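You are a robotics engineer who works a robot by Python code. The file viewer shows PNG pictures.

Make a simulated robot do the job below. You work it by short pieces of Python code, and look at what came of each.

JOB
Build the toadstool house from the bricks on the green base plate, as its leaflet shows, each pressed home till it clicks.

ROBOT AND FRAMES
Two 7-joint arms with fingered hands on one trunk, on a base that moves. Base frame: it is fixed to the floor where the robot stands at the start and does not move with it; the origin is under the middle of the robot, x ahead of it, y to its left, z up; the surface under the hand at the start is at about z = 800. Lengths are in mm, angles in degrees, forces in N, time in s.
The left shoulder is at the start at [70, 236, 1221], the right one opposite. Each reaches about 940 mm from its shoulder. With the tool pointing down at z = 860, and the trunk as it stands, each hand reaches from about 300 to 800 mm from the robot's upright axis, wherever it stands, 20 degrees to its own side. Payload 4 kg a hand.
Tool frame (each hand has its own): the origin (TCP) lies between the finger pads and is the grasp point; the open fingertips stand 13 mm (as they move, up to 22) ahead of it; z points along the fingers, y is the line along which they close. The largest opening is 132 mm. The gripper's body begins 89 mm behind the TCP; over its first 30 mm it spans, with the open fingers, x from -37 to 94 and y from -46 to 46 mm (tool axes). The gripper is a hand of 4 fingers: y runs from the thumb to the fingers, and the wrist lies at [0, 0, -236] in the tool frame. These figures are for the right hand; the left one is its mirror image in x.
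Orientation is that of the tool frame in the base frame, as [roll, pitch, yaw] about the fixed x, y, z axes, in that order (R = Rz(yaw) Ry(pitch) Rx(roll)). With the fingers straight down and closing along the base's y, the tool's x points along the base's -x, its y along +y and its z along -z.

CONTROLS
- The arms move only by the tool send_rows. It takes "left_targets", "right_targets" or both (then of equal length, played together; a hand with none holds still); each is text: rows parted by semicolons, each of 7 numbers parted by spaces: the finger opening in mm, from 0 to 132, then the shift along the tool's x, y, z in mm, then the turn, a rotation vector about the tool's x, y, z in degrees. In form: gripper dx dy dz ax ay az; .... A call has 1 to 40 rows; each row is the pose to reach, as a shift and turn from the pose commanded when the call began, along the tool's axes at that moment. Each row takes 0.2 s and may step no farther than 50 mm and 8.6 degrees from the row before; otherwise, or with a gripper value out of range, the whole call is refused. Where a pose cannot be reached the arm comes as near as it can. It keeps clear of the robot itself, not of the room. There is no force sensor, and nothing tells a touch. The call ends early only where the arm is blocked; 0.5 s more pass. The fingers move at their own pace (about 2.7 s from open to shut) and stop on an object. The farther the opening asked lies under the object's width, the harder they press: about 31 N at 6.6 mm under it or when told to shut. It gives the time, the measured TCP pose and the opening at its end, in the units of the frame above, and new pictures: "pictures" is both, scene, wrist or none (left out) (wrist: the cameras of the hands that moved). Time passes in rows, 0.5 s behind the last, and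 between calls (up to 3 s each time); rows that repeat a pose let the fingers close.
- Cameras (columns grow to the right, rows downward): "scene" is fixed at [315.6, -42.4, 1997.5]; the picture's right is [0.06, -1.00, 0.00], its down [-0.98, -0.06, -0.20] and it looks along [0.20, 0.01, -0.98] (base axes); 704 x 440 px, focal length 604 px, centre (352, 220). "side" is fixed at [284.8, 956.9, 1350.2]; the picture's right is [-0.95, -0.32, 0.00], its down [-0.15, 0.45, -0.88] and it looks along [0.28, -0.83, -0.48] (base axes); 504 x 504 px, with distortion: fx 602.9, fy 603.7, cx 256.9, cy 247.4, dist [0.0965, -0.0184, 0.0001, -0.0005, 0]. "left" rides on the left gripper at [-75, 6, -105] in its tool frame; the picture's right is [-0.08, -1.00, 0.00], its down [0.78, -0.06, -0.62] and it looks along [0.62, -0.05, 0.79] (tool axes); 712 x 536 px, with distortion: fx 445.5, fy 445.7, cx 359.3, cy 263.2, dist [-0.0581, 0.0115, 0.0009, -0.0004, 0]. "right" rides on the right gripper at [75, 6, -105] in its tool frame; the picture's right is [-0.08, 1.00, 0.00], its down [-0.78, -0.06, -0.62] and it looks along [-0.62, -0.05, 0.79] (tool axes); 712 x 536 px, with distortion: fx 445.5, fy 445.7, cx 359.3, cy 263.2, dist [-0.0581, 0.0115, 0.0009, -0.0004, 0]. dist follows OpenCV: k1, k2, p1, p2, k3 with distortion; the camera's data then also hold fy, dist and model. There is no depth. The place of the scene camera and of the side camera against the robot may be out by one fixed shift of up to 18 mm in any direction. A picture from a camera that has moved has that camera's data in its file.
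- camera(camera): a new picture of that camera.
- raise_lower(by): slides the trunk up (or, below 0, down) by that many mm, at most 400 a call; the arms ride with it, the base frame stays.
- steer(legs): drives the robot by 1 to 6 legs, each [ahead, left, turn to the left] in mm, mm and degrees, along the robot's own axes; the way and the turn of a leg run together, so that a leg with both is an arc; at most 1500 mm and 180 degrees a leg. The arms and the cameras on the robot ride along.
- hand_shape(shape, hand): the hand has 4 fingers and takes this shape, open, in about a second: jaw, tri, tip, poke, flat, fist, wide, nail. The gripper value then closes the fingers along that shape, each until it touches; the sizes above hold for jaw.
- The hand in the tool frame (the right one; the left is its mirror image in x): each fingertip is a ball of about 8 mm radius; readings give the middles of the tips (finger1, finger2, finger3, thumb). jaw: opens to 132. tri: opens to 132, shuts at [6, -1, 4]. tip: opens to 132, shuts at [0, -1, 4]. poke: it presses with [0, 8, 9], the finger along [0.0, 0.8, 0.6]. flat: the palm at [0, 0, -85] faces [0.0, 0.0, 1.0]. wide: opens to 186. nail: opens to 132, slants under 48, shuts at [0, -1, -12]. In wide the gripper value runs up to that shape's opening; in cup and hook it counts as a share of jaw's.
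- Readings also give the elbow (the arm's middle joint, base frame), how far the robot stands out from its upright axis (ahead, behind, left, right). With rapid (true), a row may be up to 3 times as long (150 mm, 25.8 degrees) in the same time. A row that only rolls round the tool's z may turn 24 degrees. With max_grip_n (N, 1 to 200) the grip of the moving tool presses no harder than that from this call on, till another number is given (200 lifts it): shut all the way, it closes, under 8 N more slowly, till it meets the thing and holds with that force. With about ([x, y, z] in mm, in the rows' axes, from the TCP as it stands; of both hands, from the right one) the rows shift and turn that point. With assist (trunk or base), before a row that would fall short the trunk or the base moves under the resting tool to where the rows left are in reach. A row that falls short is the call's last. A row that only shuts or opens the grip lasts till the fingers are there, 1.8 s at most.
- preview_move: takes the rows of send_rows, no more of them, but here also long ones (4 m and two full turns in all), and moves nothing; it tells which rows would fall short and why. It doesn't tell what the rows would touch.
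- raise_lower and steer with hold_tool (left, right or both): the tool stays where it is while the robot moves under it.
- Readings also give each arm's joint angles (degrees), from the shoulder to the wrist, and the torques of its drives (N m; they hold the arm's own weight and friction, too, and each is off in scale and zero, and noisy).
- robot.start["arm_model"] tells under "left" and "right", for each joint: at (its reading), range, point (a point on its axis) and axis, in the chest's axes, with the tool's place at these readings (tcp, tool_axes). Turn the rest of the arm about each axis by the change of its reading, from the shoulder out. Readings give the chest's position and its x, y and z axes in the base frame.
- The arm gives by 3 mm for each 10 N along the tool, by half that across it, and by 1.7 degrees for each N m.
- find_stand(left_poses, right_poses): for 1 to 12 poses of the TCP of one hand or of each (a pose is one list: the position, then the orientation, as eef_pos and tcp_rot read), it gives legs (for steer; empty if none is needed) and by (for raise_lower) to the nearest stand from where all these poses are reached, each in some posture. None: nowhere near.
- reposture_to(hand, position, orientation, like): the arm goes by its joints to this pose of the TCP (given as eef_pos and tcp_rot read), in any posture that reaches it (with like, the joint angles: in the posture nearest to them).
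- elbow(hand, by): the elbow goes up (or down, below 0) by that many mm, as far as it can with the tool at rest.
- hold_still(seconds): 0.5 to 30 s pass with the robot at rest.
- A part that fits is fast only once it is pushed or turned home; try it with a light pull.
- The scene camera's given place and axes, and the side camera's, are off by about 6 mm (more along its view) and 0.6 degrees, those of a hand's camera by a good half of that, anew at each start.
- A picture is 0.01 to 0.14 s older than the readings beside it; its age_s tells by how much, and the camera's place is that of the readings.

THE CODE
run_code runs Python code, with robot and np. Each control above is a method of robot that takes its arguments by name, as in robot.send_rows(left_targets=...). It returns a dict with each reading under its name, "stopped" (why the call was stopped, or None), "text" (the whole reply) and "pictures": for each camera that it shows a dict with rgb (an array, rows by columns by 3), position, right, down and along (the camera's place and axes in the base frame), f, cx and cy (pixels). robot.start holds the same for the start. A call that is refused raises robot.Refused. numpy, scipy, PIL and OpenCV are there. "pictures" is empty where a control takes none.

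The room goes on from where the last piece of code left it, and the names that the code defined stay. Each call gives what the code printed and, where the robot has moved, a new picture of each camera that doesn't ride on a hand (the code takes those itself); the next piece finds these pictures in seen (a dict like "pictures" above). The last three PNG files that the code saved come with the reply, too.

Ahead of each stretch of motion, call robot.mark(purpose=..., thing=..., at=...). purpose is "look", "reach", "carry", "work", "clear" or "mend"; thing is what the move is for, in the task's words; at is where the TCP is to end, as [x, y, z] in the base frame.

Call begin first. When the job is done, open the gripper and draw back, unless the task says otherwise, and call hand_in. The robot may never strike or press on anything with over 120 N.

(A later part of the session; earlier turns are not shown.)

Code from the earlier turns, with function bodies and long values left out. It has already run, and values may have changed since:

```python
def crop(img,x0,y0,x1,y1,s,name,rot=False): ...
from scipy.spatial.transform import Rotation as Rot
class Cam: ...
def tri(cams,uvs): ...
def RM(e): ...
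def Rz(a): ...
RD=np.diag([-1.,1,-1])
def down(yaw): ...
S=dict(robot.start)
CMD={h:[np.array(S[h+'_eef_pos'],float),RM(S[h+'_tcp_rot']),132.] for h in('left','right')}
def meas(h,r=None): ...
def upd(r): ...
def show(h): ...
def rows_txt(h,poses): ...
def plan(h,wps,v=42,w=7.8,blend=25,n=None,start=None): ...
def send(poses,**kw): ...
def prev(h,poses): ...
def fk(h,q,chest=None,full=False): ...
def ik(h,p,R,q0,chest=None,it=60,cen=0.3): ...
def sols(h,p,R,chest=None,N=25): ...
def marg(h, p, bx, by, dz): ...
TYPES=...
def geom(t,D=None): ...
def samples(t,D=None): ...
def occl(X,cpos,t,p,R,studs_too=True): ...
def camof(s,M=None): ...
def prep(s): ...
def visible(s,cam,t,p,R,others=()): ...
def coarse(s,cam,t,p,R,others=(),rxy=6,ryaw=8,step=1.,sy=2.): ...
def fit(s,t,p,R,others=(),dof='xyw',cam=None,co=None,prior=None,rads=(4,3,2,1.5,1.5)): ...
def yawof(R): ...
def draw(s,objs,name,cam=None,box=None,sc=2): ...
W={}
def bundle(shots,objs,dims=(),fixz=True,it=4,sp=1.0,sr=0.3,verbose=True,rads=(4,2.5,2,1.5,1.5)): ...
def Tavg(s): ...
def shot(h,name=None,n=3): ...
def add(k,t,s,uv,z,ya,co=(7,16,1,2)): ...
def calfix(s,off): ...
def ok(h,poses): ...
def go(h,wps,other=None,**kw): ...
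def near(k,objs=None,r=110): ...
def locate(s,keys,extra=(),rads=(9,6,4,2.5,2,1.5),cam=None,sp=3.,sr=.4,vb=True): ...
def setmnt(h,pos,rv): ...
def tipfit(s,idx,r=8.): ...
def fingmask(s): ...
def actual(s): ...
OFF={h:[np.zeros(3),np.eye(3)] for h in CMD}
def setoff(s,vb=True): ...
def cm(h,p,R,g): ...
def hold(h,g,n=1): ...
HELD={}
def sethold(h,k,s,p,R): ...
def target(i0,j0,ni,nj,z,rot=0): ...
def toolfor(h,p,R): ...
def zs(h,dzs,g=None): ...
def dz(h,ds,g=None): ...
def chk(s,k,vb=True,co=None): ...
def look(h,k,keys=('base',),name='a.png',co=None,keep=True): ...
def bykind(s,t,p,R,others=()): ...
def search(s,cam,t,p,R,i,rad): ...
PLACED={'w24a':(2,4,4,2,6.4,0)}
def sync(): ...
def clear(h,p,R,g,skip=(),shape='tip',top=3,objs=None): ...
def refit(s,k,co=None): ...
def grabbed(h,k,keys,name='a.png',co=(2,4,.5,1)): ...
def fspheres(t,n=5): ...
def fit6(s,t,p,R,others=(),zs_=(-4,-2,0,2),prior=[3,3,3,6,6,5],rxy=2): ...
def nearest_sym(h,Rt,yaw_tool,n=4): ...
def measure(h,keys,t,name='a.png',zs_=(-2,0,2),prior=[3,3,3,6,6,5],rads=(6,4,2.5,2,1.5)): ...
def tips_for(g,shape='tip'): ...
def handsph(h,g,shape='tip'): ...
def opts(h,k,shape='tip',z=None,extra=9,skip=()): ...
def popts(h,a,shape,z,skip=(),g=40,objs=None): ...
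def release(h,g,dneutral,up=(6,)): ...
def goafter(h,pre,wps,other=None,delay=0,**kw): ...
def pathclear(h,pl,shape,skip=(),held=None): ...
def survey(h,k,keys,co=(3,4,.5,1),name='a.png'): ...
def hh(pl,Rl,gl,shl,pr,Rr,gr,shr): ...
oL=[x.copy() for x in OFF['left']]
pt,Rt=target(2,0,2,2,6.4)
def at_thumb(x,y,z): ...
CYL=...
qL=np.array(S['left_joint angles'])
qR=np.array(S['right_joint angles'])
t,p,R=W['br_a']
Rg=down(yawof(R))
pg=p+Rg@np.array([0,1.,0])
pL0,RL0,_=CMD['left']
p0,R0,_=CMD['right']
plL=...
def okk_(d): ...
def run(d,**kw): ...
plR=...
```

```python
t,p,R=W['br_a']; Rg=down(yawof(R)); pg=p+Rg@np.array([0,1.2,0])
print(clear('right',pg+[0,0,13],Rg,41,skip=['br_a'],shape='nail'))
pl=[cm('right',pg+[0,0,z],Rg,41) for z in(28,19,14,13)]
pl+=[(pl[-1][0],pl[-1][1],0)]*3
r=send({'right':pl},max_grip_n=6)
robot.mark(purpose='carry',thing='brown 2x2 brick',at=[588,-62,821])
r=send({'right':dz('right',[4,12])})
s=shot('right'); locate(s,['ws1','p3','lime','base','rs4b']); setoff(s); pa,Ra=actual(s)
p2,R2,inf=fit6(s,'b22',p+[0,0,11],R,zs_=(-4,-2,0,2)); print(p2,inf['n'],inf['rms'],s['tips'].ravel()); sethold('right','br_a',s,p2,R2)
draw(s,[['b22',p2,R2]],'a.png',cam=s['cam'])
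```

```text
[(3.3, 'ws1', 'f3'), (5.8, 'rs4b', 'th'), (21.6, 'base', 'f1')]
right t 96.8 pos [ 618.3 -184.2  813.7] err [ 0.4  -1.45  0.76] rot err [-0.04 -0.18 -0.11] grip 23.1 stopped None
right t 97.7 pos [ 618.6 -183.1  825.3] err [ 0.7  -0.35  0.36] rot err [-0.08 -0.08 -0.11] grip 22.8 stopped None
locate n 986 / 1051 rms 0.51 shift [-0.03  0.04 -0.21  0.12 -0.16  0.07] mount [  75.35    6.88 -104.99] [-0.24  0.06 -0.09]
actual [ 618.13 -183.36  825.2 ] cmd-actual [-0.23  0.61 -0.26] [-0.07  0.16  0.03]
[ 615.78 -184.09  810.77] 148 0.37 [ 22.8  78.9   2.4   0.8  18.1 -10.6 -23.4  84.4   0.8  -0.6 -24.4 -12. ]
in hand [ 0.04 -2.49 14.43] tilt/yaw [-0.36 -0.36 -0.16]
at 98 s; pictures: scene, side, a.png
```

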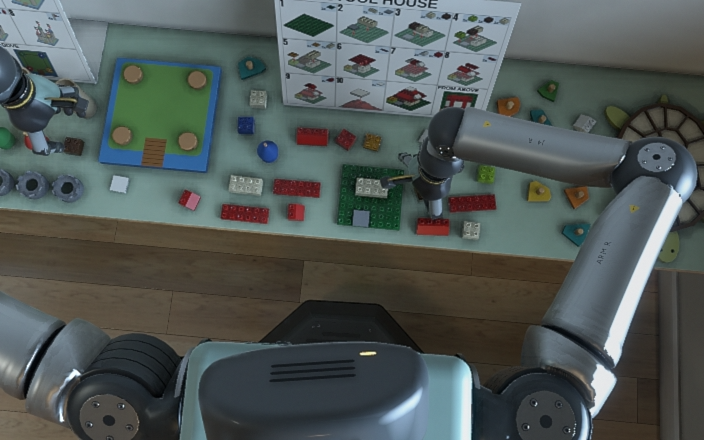

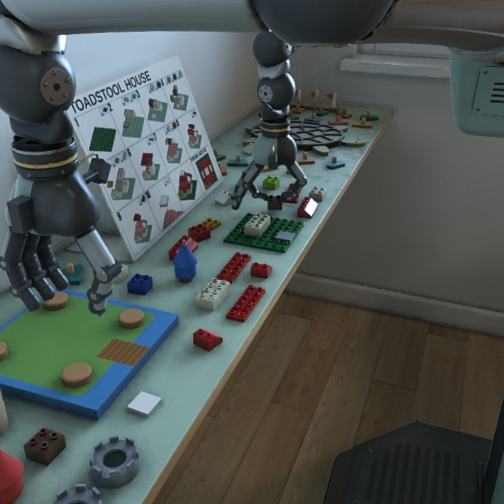

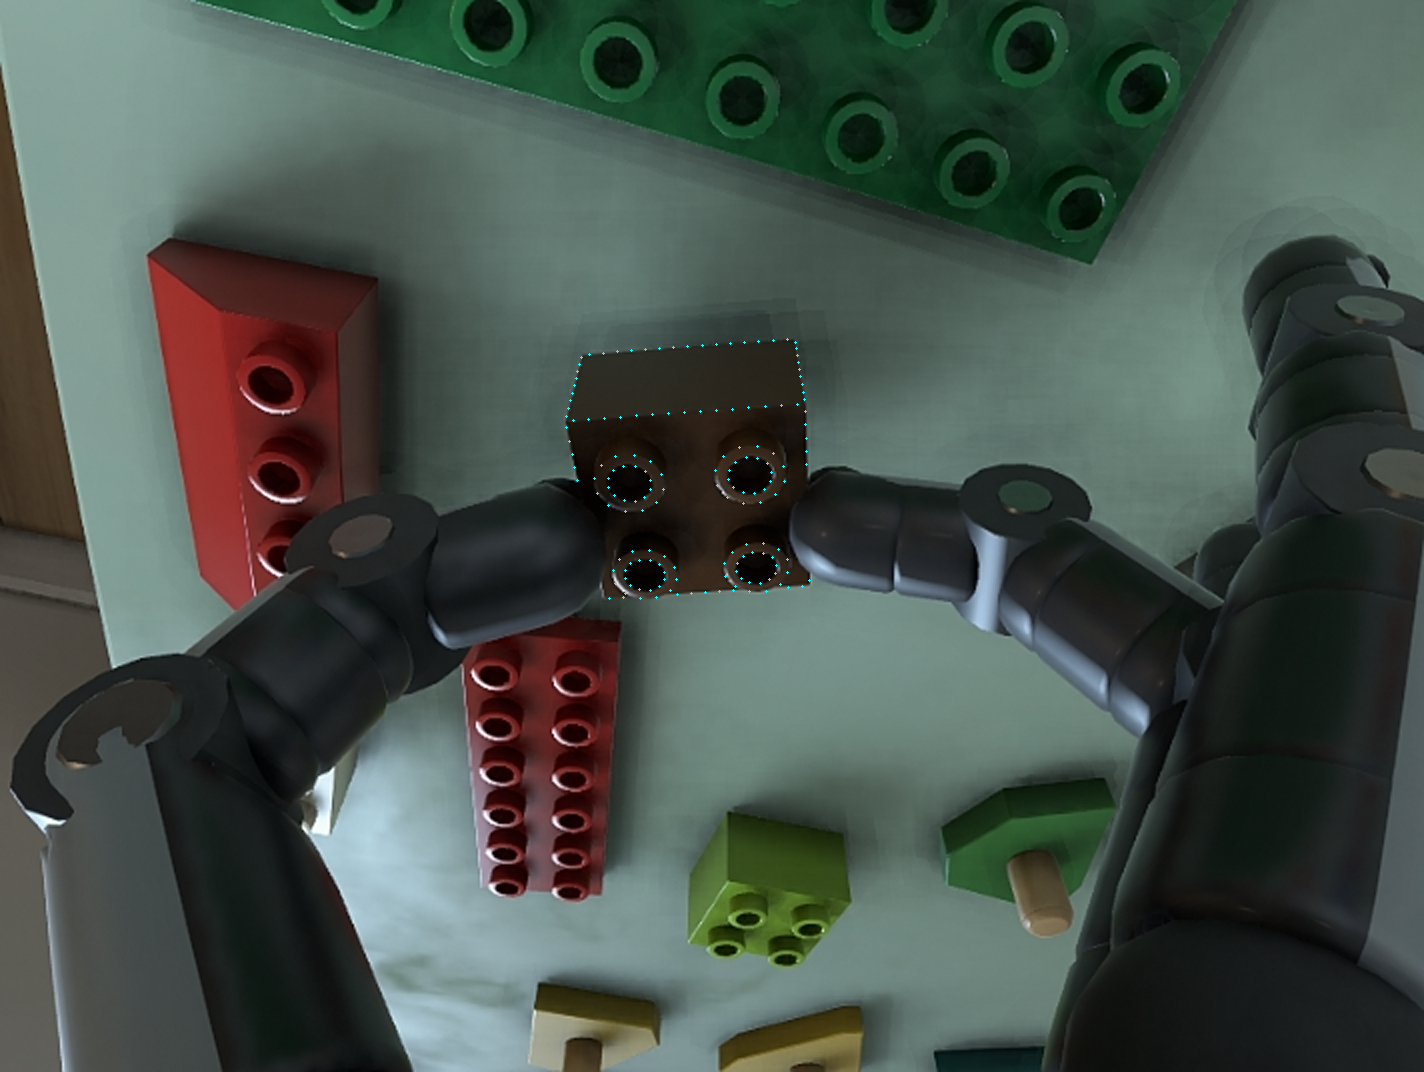

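```python
W.pop('br_a')
def hover(h,a,yaw_tool,t,zh=12,off=(0,0),zc=None,v=30,nsym=4,shape='nail',via=(),other=None,delay=0):
    global pt,Rt
    pt,Rt=target(*a); RB=W['base'][2]
    if nsym>1: Rt=nearest_sym(h,Rt,yaw_tool,nsym)
    ph,Rh=toolfor(h,pt+RB@np.array([off[0],off[1],zh]),Rt); print('hover',ph,Rot.from_matrix(Rh@RD).as_rotvec(degrees=True))
    p0,R0,g=CMD[h]; zc=zc or ph[2]+25
    wps=[(np.r_[p0[:2],max(zc,p0[2])],R0,g)]+list(via)+[cm(h,np.r_[ph[:2],zc],Rh,g),cm(h,ph,Rh,g)]
    pl=plan(h,wps,v=v,blend=14); pathclear(h,pl,shape); heldclear(h,pl,t)
    return pl
def heldclear(h,pl,t):
    V=geom(t)[0]; a,b=V[:,0].max(),V[:,1].max(); X=np.array([(x,y,0) for x in np.linspace(-a,a,9) for y in np.linspace(-b,b,5)]); w=(99,)
    _,pb,Rb=HELD[h]
    for (p1,R1,_),(p2,R2,_) in zip(pl[:-1],pl[1:]):
      for u in(.25,.5,.75,1):
        p=p1+(p2-p1)*u-OFF[h][0]; R=OFF[h][1].T@(R1 if u<.5 else R2); Y=X@(R@Rb).T+p+R@pb
        for k,(t2,pk,Rk) in W.items():
            if np.linalg.norm(pk-p)>160: continue
            V2=geom(t2)[0]; x=(Y-pk)@Rk; ex=np.c_[np.abs(x[:,0])-V2[:,0].max(),np.abs(x[:,1])-V2[:,1].max()]
            d=np.linalg.norm(np.maximum(np.c_[ex,x[:,2]-V2[:,2].max()],0),axis=1)
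            if TYPES[t2][3]: d=np.minimum(d,np.linalg.norm(np.maximum(np.c_[ex+3.2,x[:,2]-V2[:,2].max()-4.3],0),axis=1))
            if (d.min(),)<w[:1]: w=(round(float(d.min()),1),k,p.round())
        for n,cx,cy,cr,cz in CYL:
            d=np.hypot(np.maximum(np.hypot(Y[:,0]-cx,Y[:,1]-cy)-cr,0),np.maximum(Y[:,2]-cz,0)).min()
            if (d,)<w[:1]: w=(round(float(d),1),n,p.round())
    print('held clearance',w)
pl=hover('right',(2,2,2,2,6.4),-3,'b22',zh=13,off=(0,-2),zc=858)
r=run({'right':pl})
s,p2,R2=measure('right',['base','w24a','gtile'],'b22'); print(s['tips'])
```

```text
hover [586.29 -59.02 833.84] [ 0.36  0.35 -1.76]
path clearance (16.5, 'w24a', 'th', array([586., -58., 834.]))
held clearance (2.5, 'w24a', array([586., -59., 834.]))
right t 100.8 pos [586.4 -58.9 833.2] err [ 0.34 -0.48 -0.38] rot err [0.02 0.09 0.03] grip 22.8 stopped None
locate n 1183 / 1247 rms 0.42 shift [ 0.39 -0.61  0.8   0.1   0.08 -0.1 ] mount [  74.91    6.31 -106.01] [-0.15  0.08  0.08]
actual [586.43 -58.95 834.33] cmd-actual [-0.37  0.53 -0.75] [-0.13 -0.16  0.04]
fit 156 / 164 0.53
in hand [ 0.2  -2.32 14.28] tilt/yaw [-0.1  -0.44  0.26]
REL target [-0.27 -2.1  13.64] rot [-0.23  0.31  0.42] tips [  0.8  18.1 -10.6  -0.6 -24.4 -12. ]
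[[ 23.2  79.2   3.3]
 [  0.8  18.1 -10.6]
 [-22.6  78.8   3. ]
 [ -0.6 -24.4 -12. ]]
at 101 s; pictures: scene, side, a.png
```

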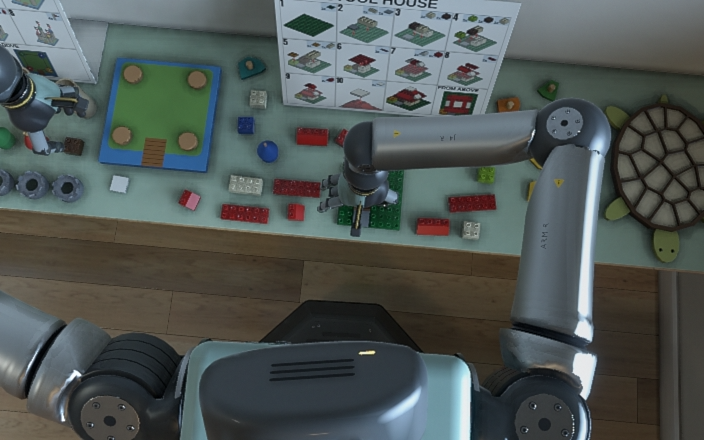

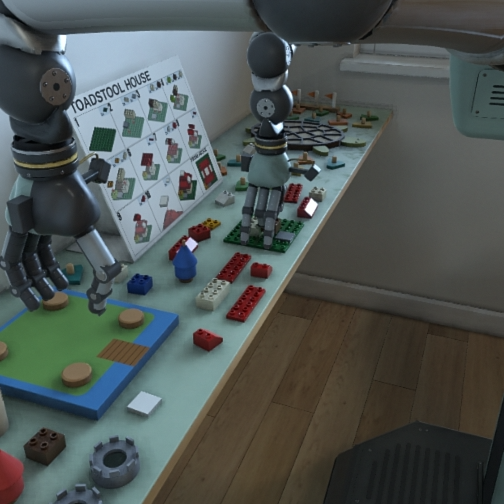

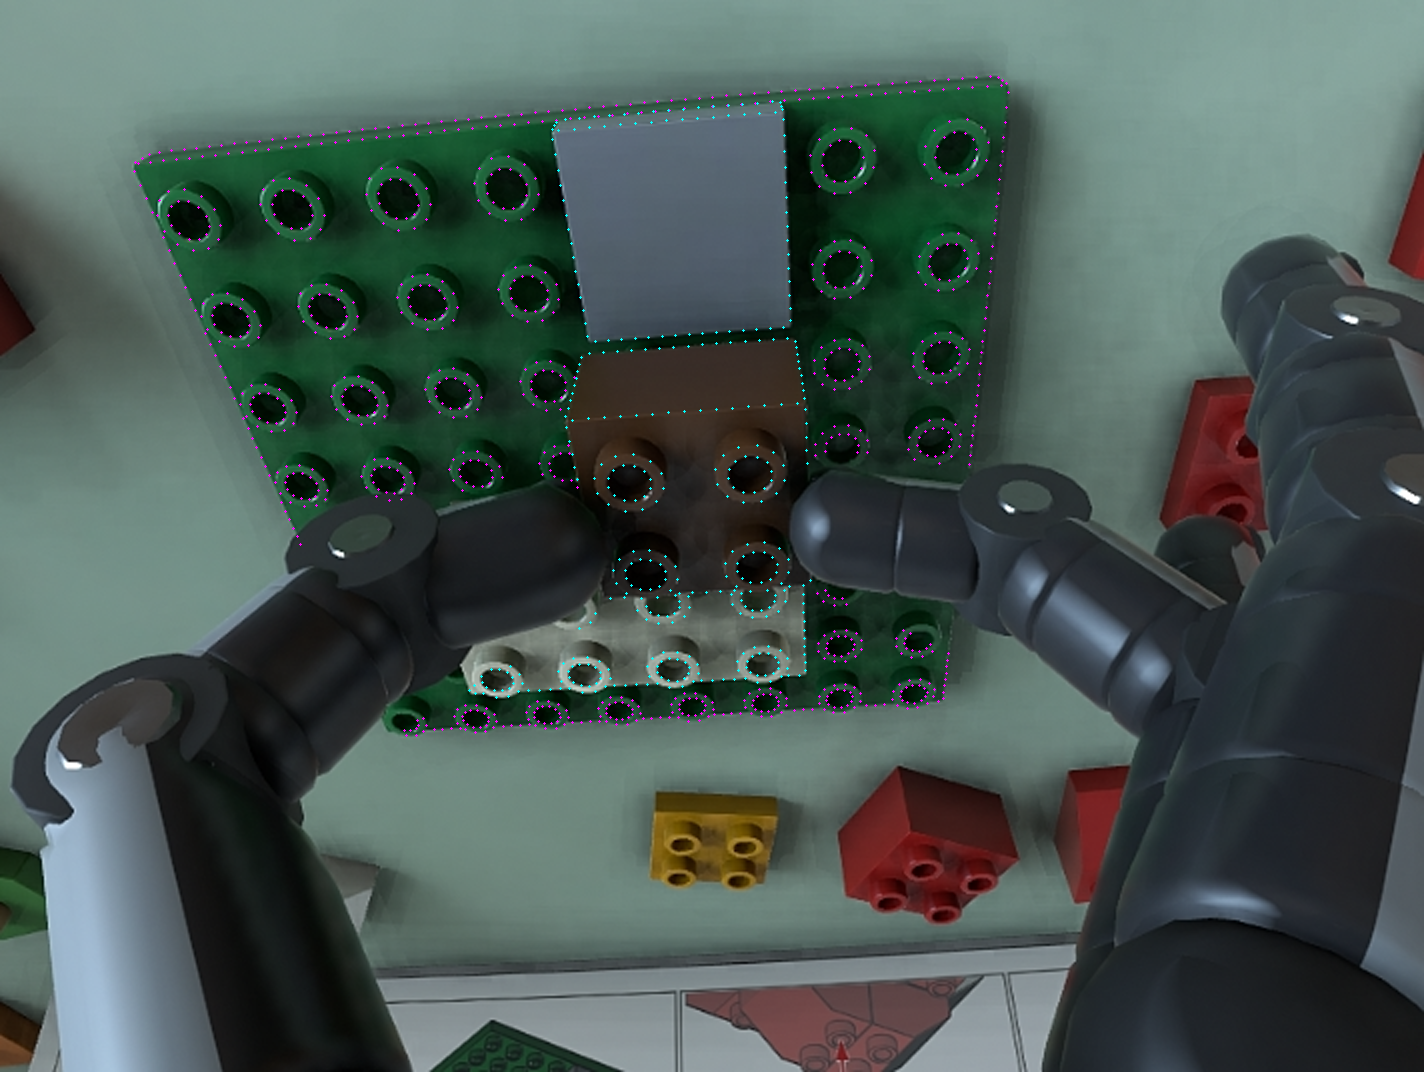

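```python
def seatrows(h,zs_,off=(0,0)):
    RB=W['base'][2]; ph,Rh=toolfor(h,pt+RB@np.array([off[0],off[1],0]),Rt); return [cm(h,ph+[0,0,z],Rh,CMD[h][2]) for z in zs_]
robot.mark(purpose='work',thing='press brown 2x2 brick home',at=[float(v) for v in toolfor('right',pt,Rt)[0]])
off0=[x.copy() for x in OFF['right']]
r=send({'right':seatrows('right',[11,8,5,1.5],off=(0,.25))})
s,p2,R2=measure('right',['base','w24a','gtile'],'b22'); print('force',(off0[0][2]-OFF['right'][0][2])/.3)
```

```text
right t 101.8 pos [590.2 -59.1 823.2] err [ 1.83 -0.41  1.77] rot err [-0.18 -0.27 -0.15] grip 23.3 stopped None
locate n 1173 / 1258 rms 0.42 shift [-0.39 -0.39  1.01  0.13  0.13  0.06] mount [  75.68    6.49 -106.2 ] [-0.18  0.14 -0.08]
actual [588.81 -59.03 823.71] cmd-actual [-0.44  0.34 -2.28] [0.06 0.13 0.03]
fit 141 / 147 0.49
in hand [ 0.57 -2.2  13.92] tilt/yaw [0.13 0.11 0.48]
REL target [-0.26  0.03  3.39] rot [-0.26  0.05  0.23] tips [  0.8  18.1 -10.6  -0.6 -24.4 -12. ]
force 5.101791567981688
at 102 s; pictures: scene, side, a.png
```

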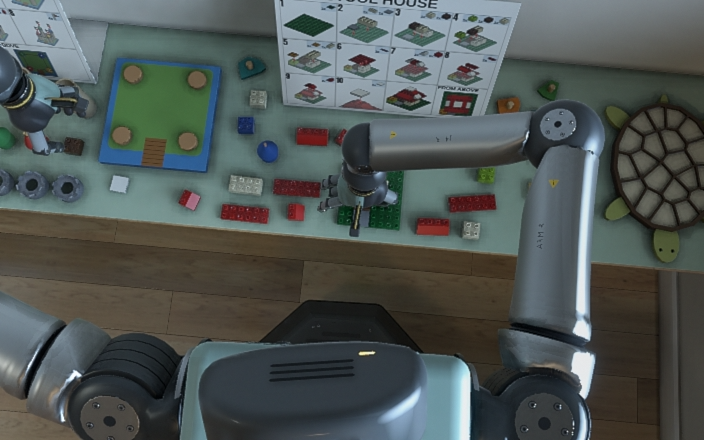

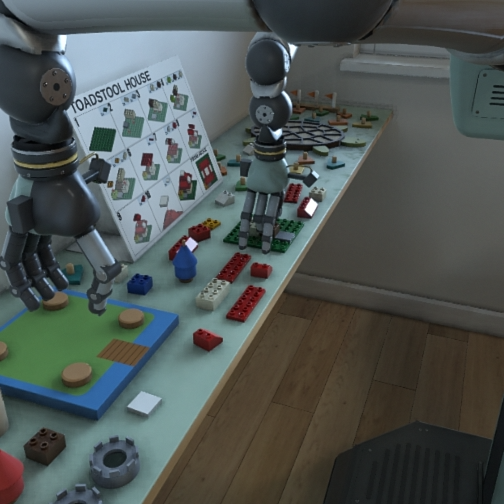

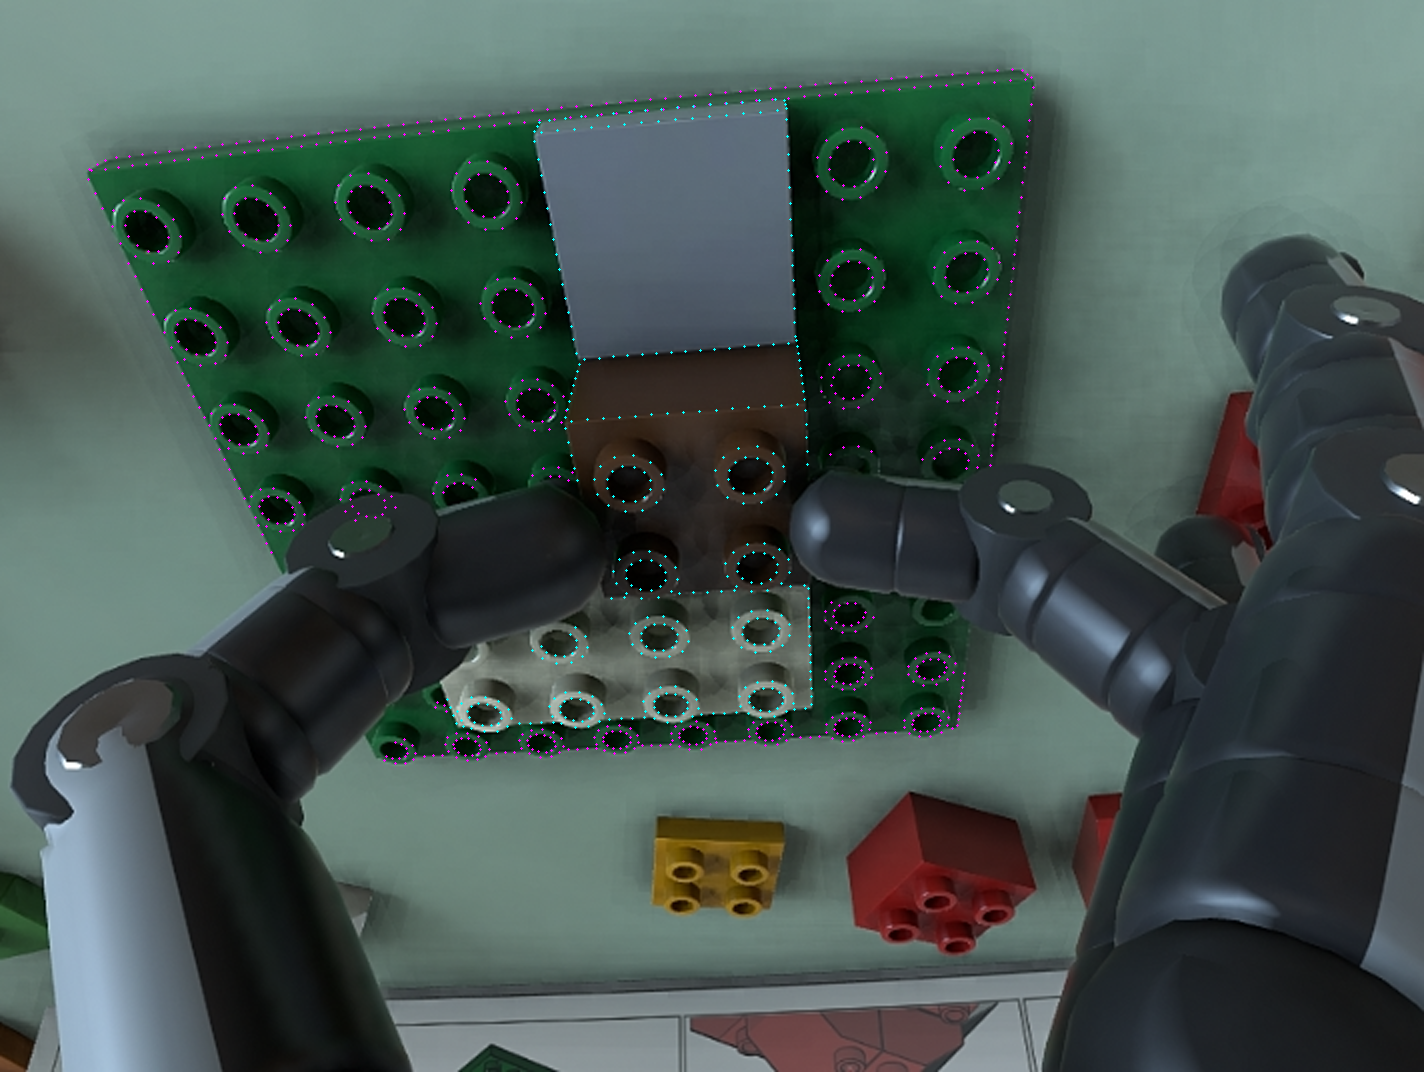

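```python
OFF['right']=[x.copy() for x in off0]
r=send({'right':dz('right',[-4,-8,-11])})
s,p2,R2=measure('right',['base','w24a','gtile'],'b22',zs_=(0,2,4)); print('force',(off0[0][2]-OFF['right'][0][2])/.3)
def seatz(s,t,p,R,others):
    out=[]
    for dof in('z','zuv'):
        p2,R2,inf=fit(s,t,p,R,others=others,cam=s['cam'],dof=dof,rads=(5,3,2,1.5)); RB=W['base'][2]
        out.append('%s: dz %.2f tilt %s rms %.2f n %d'%(dof,p2[2]-p[2],(RB.T@Rot.from_matrix(R2@R.T).as_rotvec(degrees=True))[:2],inf['rms'],inf['n']))
    print(' | '.join(out))
seatz(s,'b22',pt,Rt,[W['gtile'],W['w24a']])
```

```text
right t 102.8 pos [589.4 -59.8 818.1] err [ 1.03 -1.11  7.67] rot err [-0.29 -0.37 -0.05] grip 26.8 stopped None
locate n 1168 / 1269 rms 0.44 shift [-0.55  0.1   0.1   0.16  0.05  0.13] mount [  75.86    6.98 -105.31] [-0.21  0.05 -0.15]
actual [588.77 -58.83 817.8 ] cmd-actual [-0.41  0.14 -7.37] [ 0.09  0.33 -0.07]
fit 140 / 146 0.47
in hand [ 0.14 -2.48 11.2 ] tilt/yaw [ 0.4  -1.19  0.35]
REL target [-0.18  0.46  0.2 ] rot [1.24 0.3  0.21] tips [  0.1  18.2 -13.   -0.1 -24.9 -14.1]
force 22.05886798716089
z: dz 0.04 tilt [0. 0.] rms 0.61 n 137 | zuv: dz 0.44 tilt [ 0.62 -0.24] rms 0.53 n 139
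at 103 s; pictures: scene, side, a.png
```

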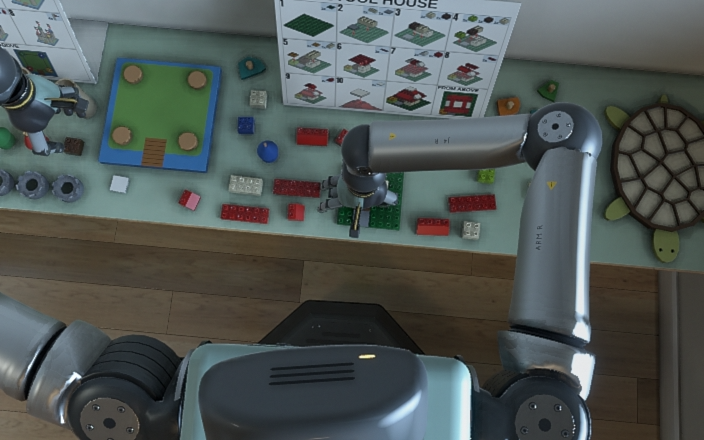

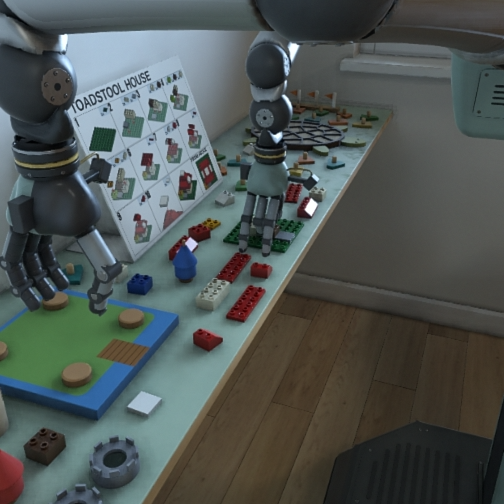

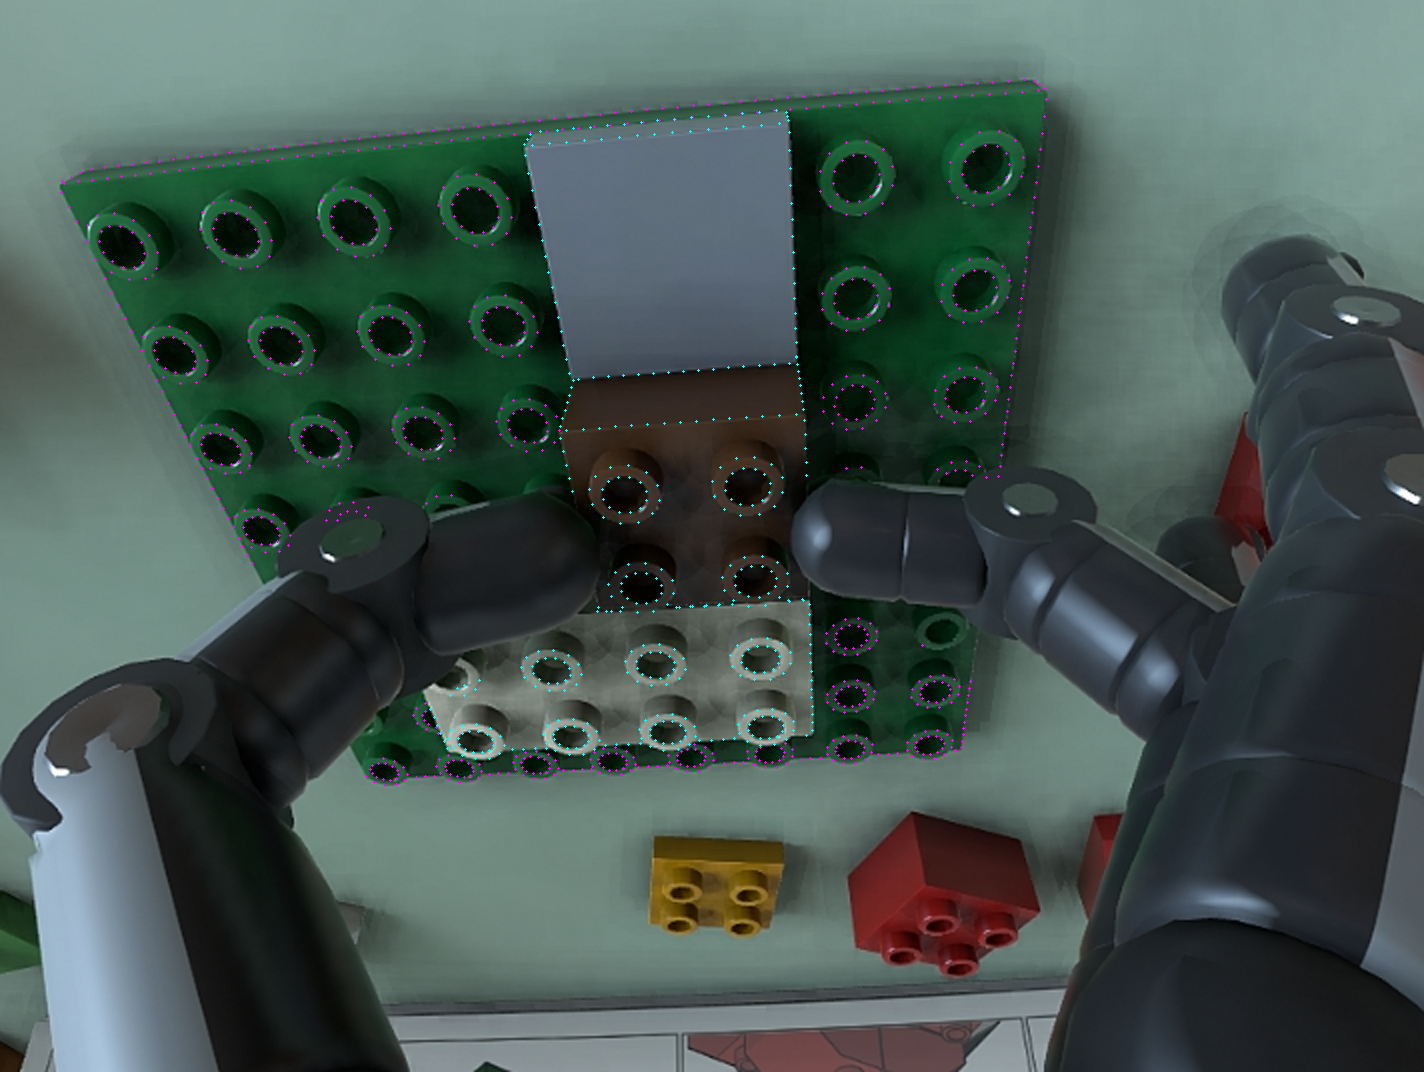

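```python
W['br_a']=['b22',pt.copy(),Rt.copy()]; PLACED['br_a']=(2,2,2,2,6.4,0); sync()
dn=off0[0][2]-OFF['right'][0][2]+2.5; OFF['right']=[x.copy() for x in off0]
r=send({'right':dz('right',[-3])})
robot.mark(purpose='clear',thing='brown 2x2 brick',at=[588,-62,840])
r=send({'right':release('right',41,dn+3,up=(5,18))})
def after(h,k,name='a.png',keys=None):
    s=shot(h); keys=keys or ['base']+[q for q in PLACED if q!=k]
    locate(s,keys,extra=[W[k]],rads=(6,4,2.5,2,1.5)); setoff(s); seatz(s,*W[k],near(k)); print(s['tips'].ravel())
    if name: draw(s,[W[q] for q in keys+[k]],name,cam=s['cam'])
    return s
s=after('right','br_a')
```

```text
right t 103.1 pos [589.6 -59.4 816.8] err [ 1.23 -0.71  9.37] rot err [-0.29 -0.47  0.05] grip 27.7 stopped None
right t 105.5 pos [589.5 -58.2 837.9] err [1.13 0.49 0.35] rot err [-0.08 -0.27 -0.05] grip 40.2 stopped None
locate n 1320 / 1377 rms 0.41 shift [-0.66 -1.04  0.27  0.05  0.08  0.05] mount [  75.92    5.83 -105.47] [-0.09  0.08 -0.07]
actual [588.65 -59.06 837.81] cmd-actual [-0.29  0.37 -0.26] [ 0.03  0.19 -0.02]
z: dz 0.06 tilt [0. 0.] rms 0.62 n 153 | zuv: dz 0.58 tilt [ 0.79 -0.36] rms 0.51 n 154
[ 22.4 102.2 -12.4  -0.3  27.6 -11.1 -22.6  99.5  -8.8   0.  -29.8 -13. ]
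at 106 s; pictures: scene, side, a.png
```

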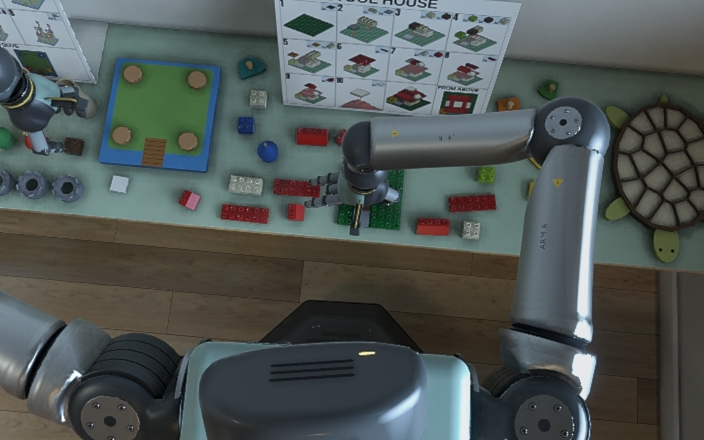

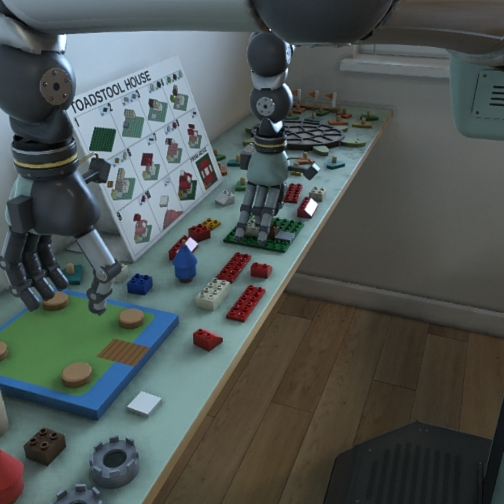

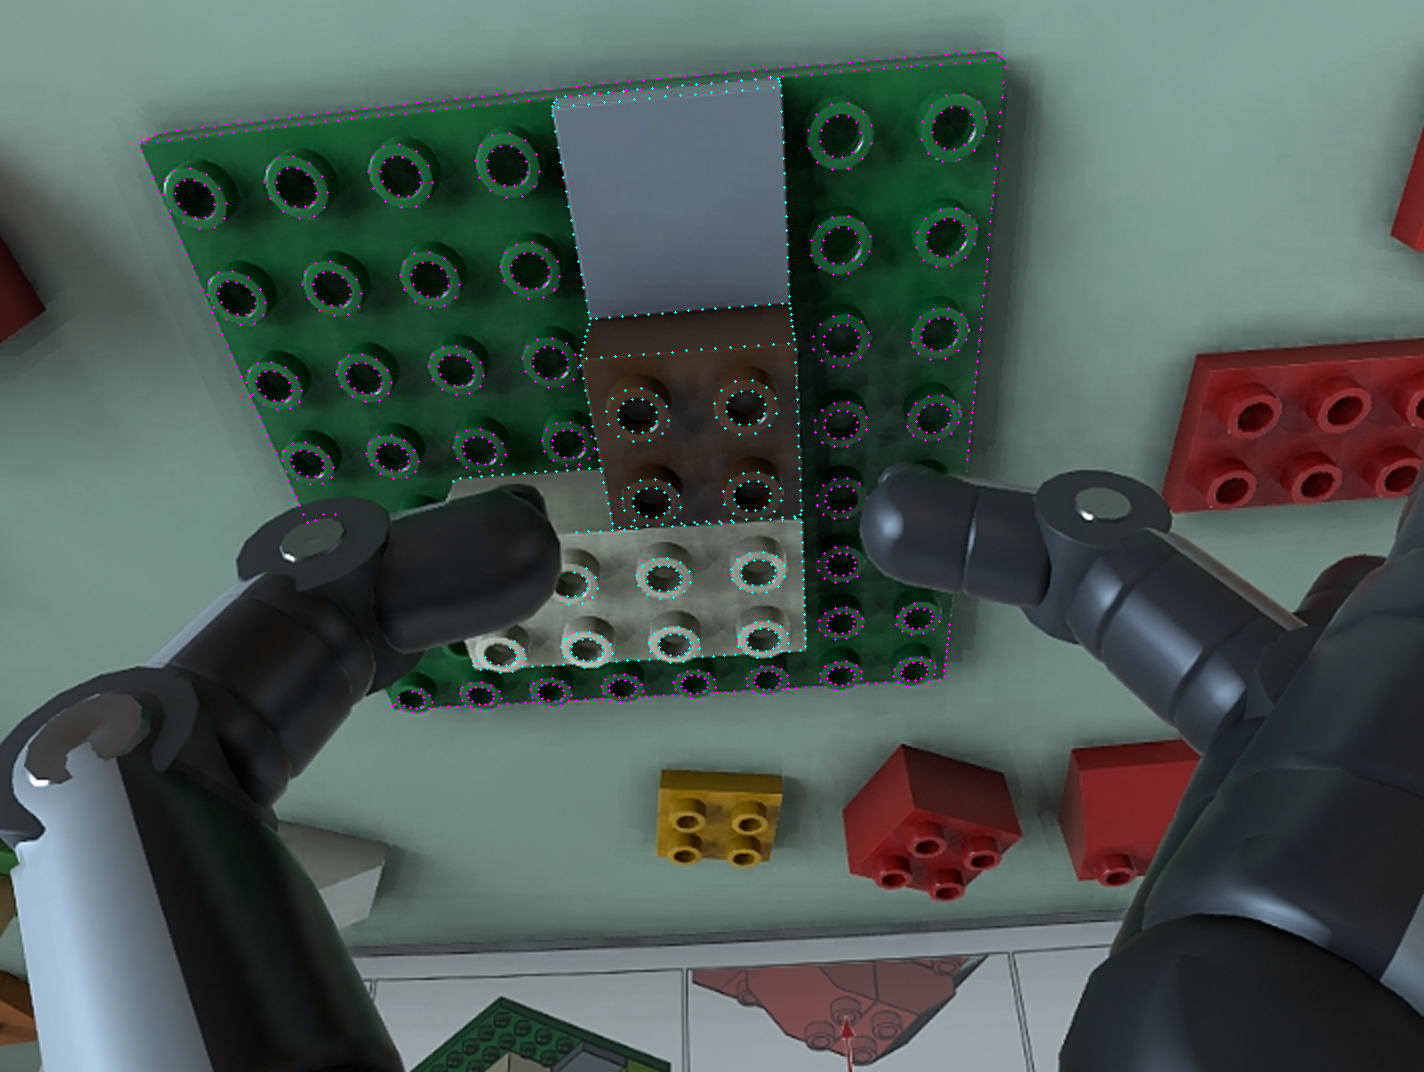

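```python
def tips_for(g,shape='tip'):
    a=g/2+8.3
    if shape=='jaw': return [np.array([x,a,5.]) for x in(23,0,-23)]+[np.array([0,-a-.5,4.])]
    z=-11.5 if shape=='nail' else 5.
    lo=[79,3.] if shape=='nail' else [92,-3.]
    return [np.array([23,*lo]),np.array([0,a,z]),np.array([-23,*lo]),np.array([0,-a-1.3,min(z,4.)]),np.array([23,103,-12.]),np.array([-23,103,-12.])]
def reach(h,k,rel,g,zh,zc,shape,zg,yoff=1.2,xoff=0,thing='',other=None,delay=0,via=(),v=42,n=None):
    t,p,R=W[k]; Rg=down(yawof(R)+rel); pg=p+Rg@np.array([xoff,yoff,0])
    print('grasp yaw',round(yawof(Rg@RD)),'clear',clear(h,pg+[0,0,zg],Rg,g,skip=[k],shape=shape))
    robot.mark(purpose='reach',thing=thing,at=[float(pg[0]),float(pg[1]),800+zg])
    p0,R0,g0=CMD[h]; wps=[]
    if p0[2]<zc-8: wps.append((np.r_[p0[:2],zc],R0,g))
    wps+=list(via)+[cm(h,np.r_[pg[:2],max(zc,800+zh+1)],Rg,g),cm(h,pg+[0,0,zh],Rg,g)]
    pl=plan(h,wps,blend=18,v=v,n=n); pathclear(h,pl,shape); d={h:pl}
    if other:
        o='left' if h=='right' else 'right'; d[o]=hold(o,CMD[o][2],delay)+plan(o,other)
    return d
d=reach('right','w22a',180,41,36,858,'nail',13,thing='white 2x2 brick')
r=run(d)
s=survey('right','w22a',['w22a','rs4b','p3','base'])
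```

```text
grasp yaw 86 clear [(10.3, 'p3', 'th'), (38.3, 'rs4b', 'f2'), (46.3, 'lime', 'th')]
path clearance (20.1, 'w22a', 'th', array([ 543., -283.,  836.]))
right t 108.7 pos [ 544.4 -282.7  837.5] err [ 0.92 -0.18  1.76] rot err [-0.02  0.01  0.04] grip 40.2 stopped None
locate n 1738 / 1810 rms 0.39 shift [ 1.28 -1.52  0.38  0.01  0.31  0.14] mount [  76.73    5.53 -105.58] [-0.36  0.01 -0.16]
actual [ 544.57 -283.89  837.91] cmd-actual [-1.08  1.37 -2.18] [ 0.02 -0.34 -0.22]
w22a moved [-0.02 -0.09  0.  ] 0.19 183 0.43
[ 23.2 102.6 -12.7  -0.3  27.6 -11.1 -23.1 102.9 -12.2   0.  -29.8 -13. ]
at 109 s; pictures: scene, side, a.png
```

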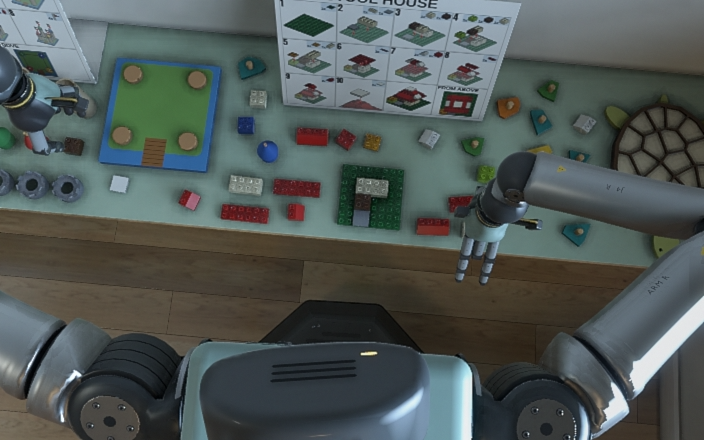

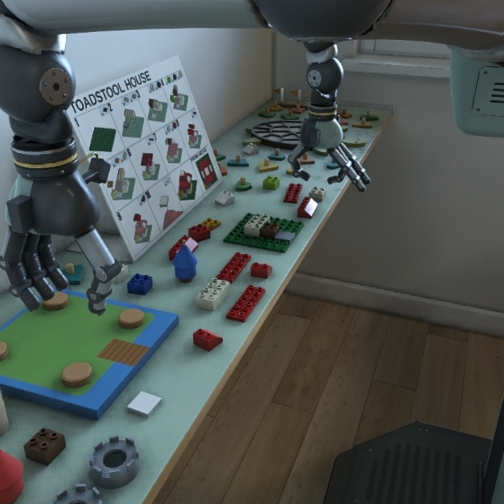

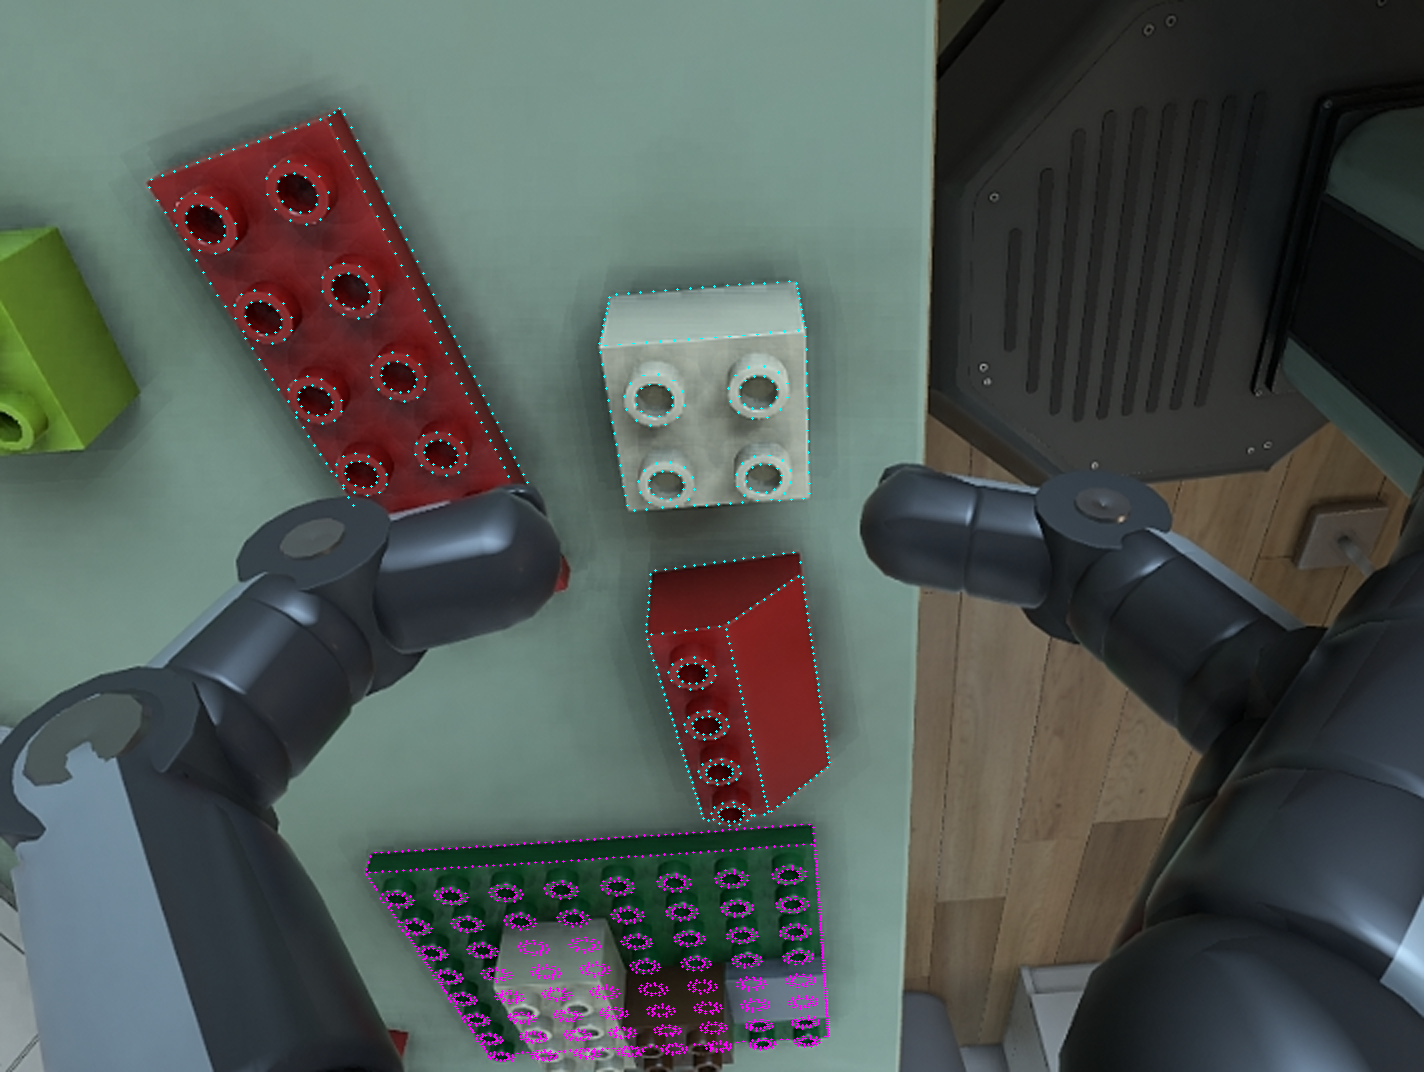

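```python
def grasp(h,k,rel,g,zg,zh,shape,yoff=1.2,xoff=0,force=6,gc=0,nclose=3):
    t,p,R=W[k]; Rg=down(yawof(R)+rel); pg=p+Rg@np.array([xoff,yoff,0])
    z=[zg+(zh-zg)*u for u in(.66,.28,.05,0)]
    pl=[cm(h,pg+[0,0,zz],Rg,g) for zz in z]; pl+=[(pl[-1][0],pl[-1][1],gc)]*nclose
    return run({h:pl},max_grip_n=force)
r=grasp('right','w22a',180,41,13,36,'nail')
o=[x.copy() for x in OFF['right']]
s=grabbed('right','w22a',['rs4b','p3','base'],name=None)
HELD['right'][1][2]=14.4
W.pop('w22a')
robot.mark(purpose='carry',thing='white 2x2 brick',at=[587,-92,825])
pl=hover('right',(4,2,2,2,6.4),-3,'b22',zh=13,off=(2.5,-2.5),zc=852)
r=run({'right':pl})
s,p2,R2=measure('right',['base','w24a','gtile','br_a'],'b22'); print(s['tips'])
```

```text
right t 111.6 pos [ 544.  -281.9  813. ] err [ 1.32 -0.28  2.18] rot err [0.16 0.03 0.06] grip 24.9 stopped None
locate n 1251 / 1290 rms 0.40 shift [ 0.57 -1.69 -0.03 -0.02  0.22  0.08] mount [  76.95    6.22 -105.17] [-0.27  0.04 -0.1 ]
actual [ 543.83 -283.03  812.92] cmd-actual [-1.16  1.41 -2.09] [-0.03 -0.31 -0.21]
w22a [ 0.73  0.26 -0.4 ] [ 0.6   0.15 -0.  ] 159 0.43 tips [ 23.3  89.8  -1.4   0.8  19.2 -10.5 -22.4  90.9  -1.3   0.  -23.5 -12.5]
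in hand [-0.33 -1.83 13.32] tilt/yaw [  -0.22    0.54 -179.99]
hover [584.29 -94.   833.8 ] [-0.21  0.54 -1.94]
path clearance (7.4, 'br_a', 'f2', array([583., -93., 832.]))
held clearance (3.0, 'br_a', array([584., -94., 834.]))
right t 115.0 pos [583.9 -92.6 831.2] err [ 0.77 -0.01 -0.5 ] rot err [-0.37 -0.22 -0.15] grip 24.1 stopped None
locate n 1130 / 1203 rms 0.46 shift [-0.57 -0.11  0.19  0.06  0.12  0.1 ] mount [  75.87    6.77 -105.39] [-0.11  0.12 -0.13]
actual [583.41 -92.46 831.53] cmd-actual [-0.28 -0.13  0.18] [0.31 0.06 0.03]
fit 161 / 165 0.4
in hand [-0.41 -1.97 13.74] tilt/yaw [  -0.72    0.61 -179.75]
REL target [ 1.21 -3.26 11.4 ] rot [0.44 0.17 0.  ] tips [  0.8  19.2 -10.5  -1.1 -24.3 -11.5]
[[ 22.5  76.7   3.9]
 [  0.8  19.2 -10.5]
 [-23.   77.8   3.3]
 [ -1.1 -24.3 -11.5]]
at 115 s; pictures: scene, side, a.png
```

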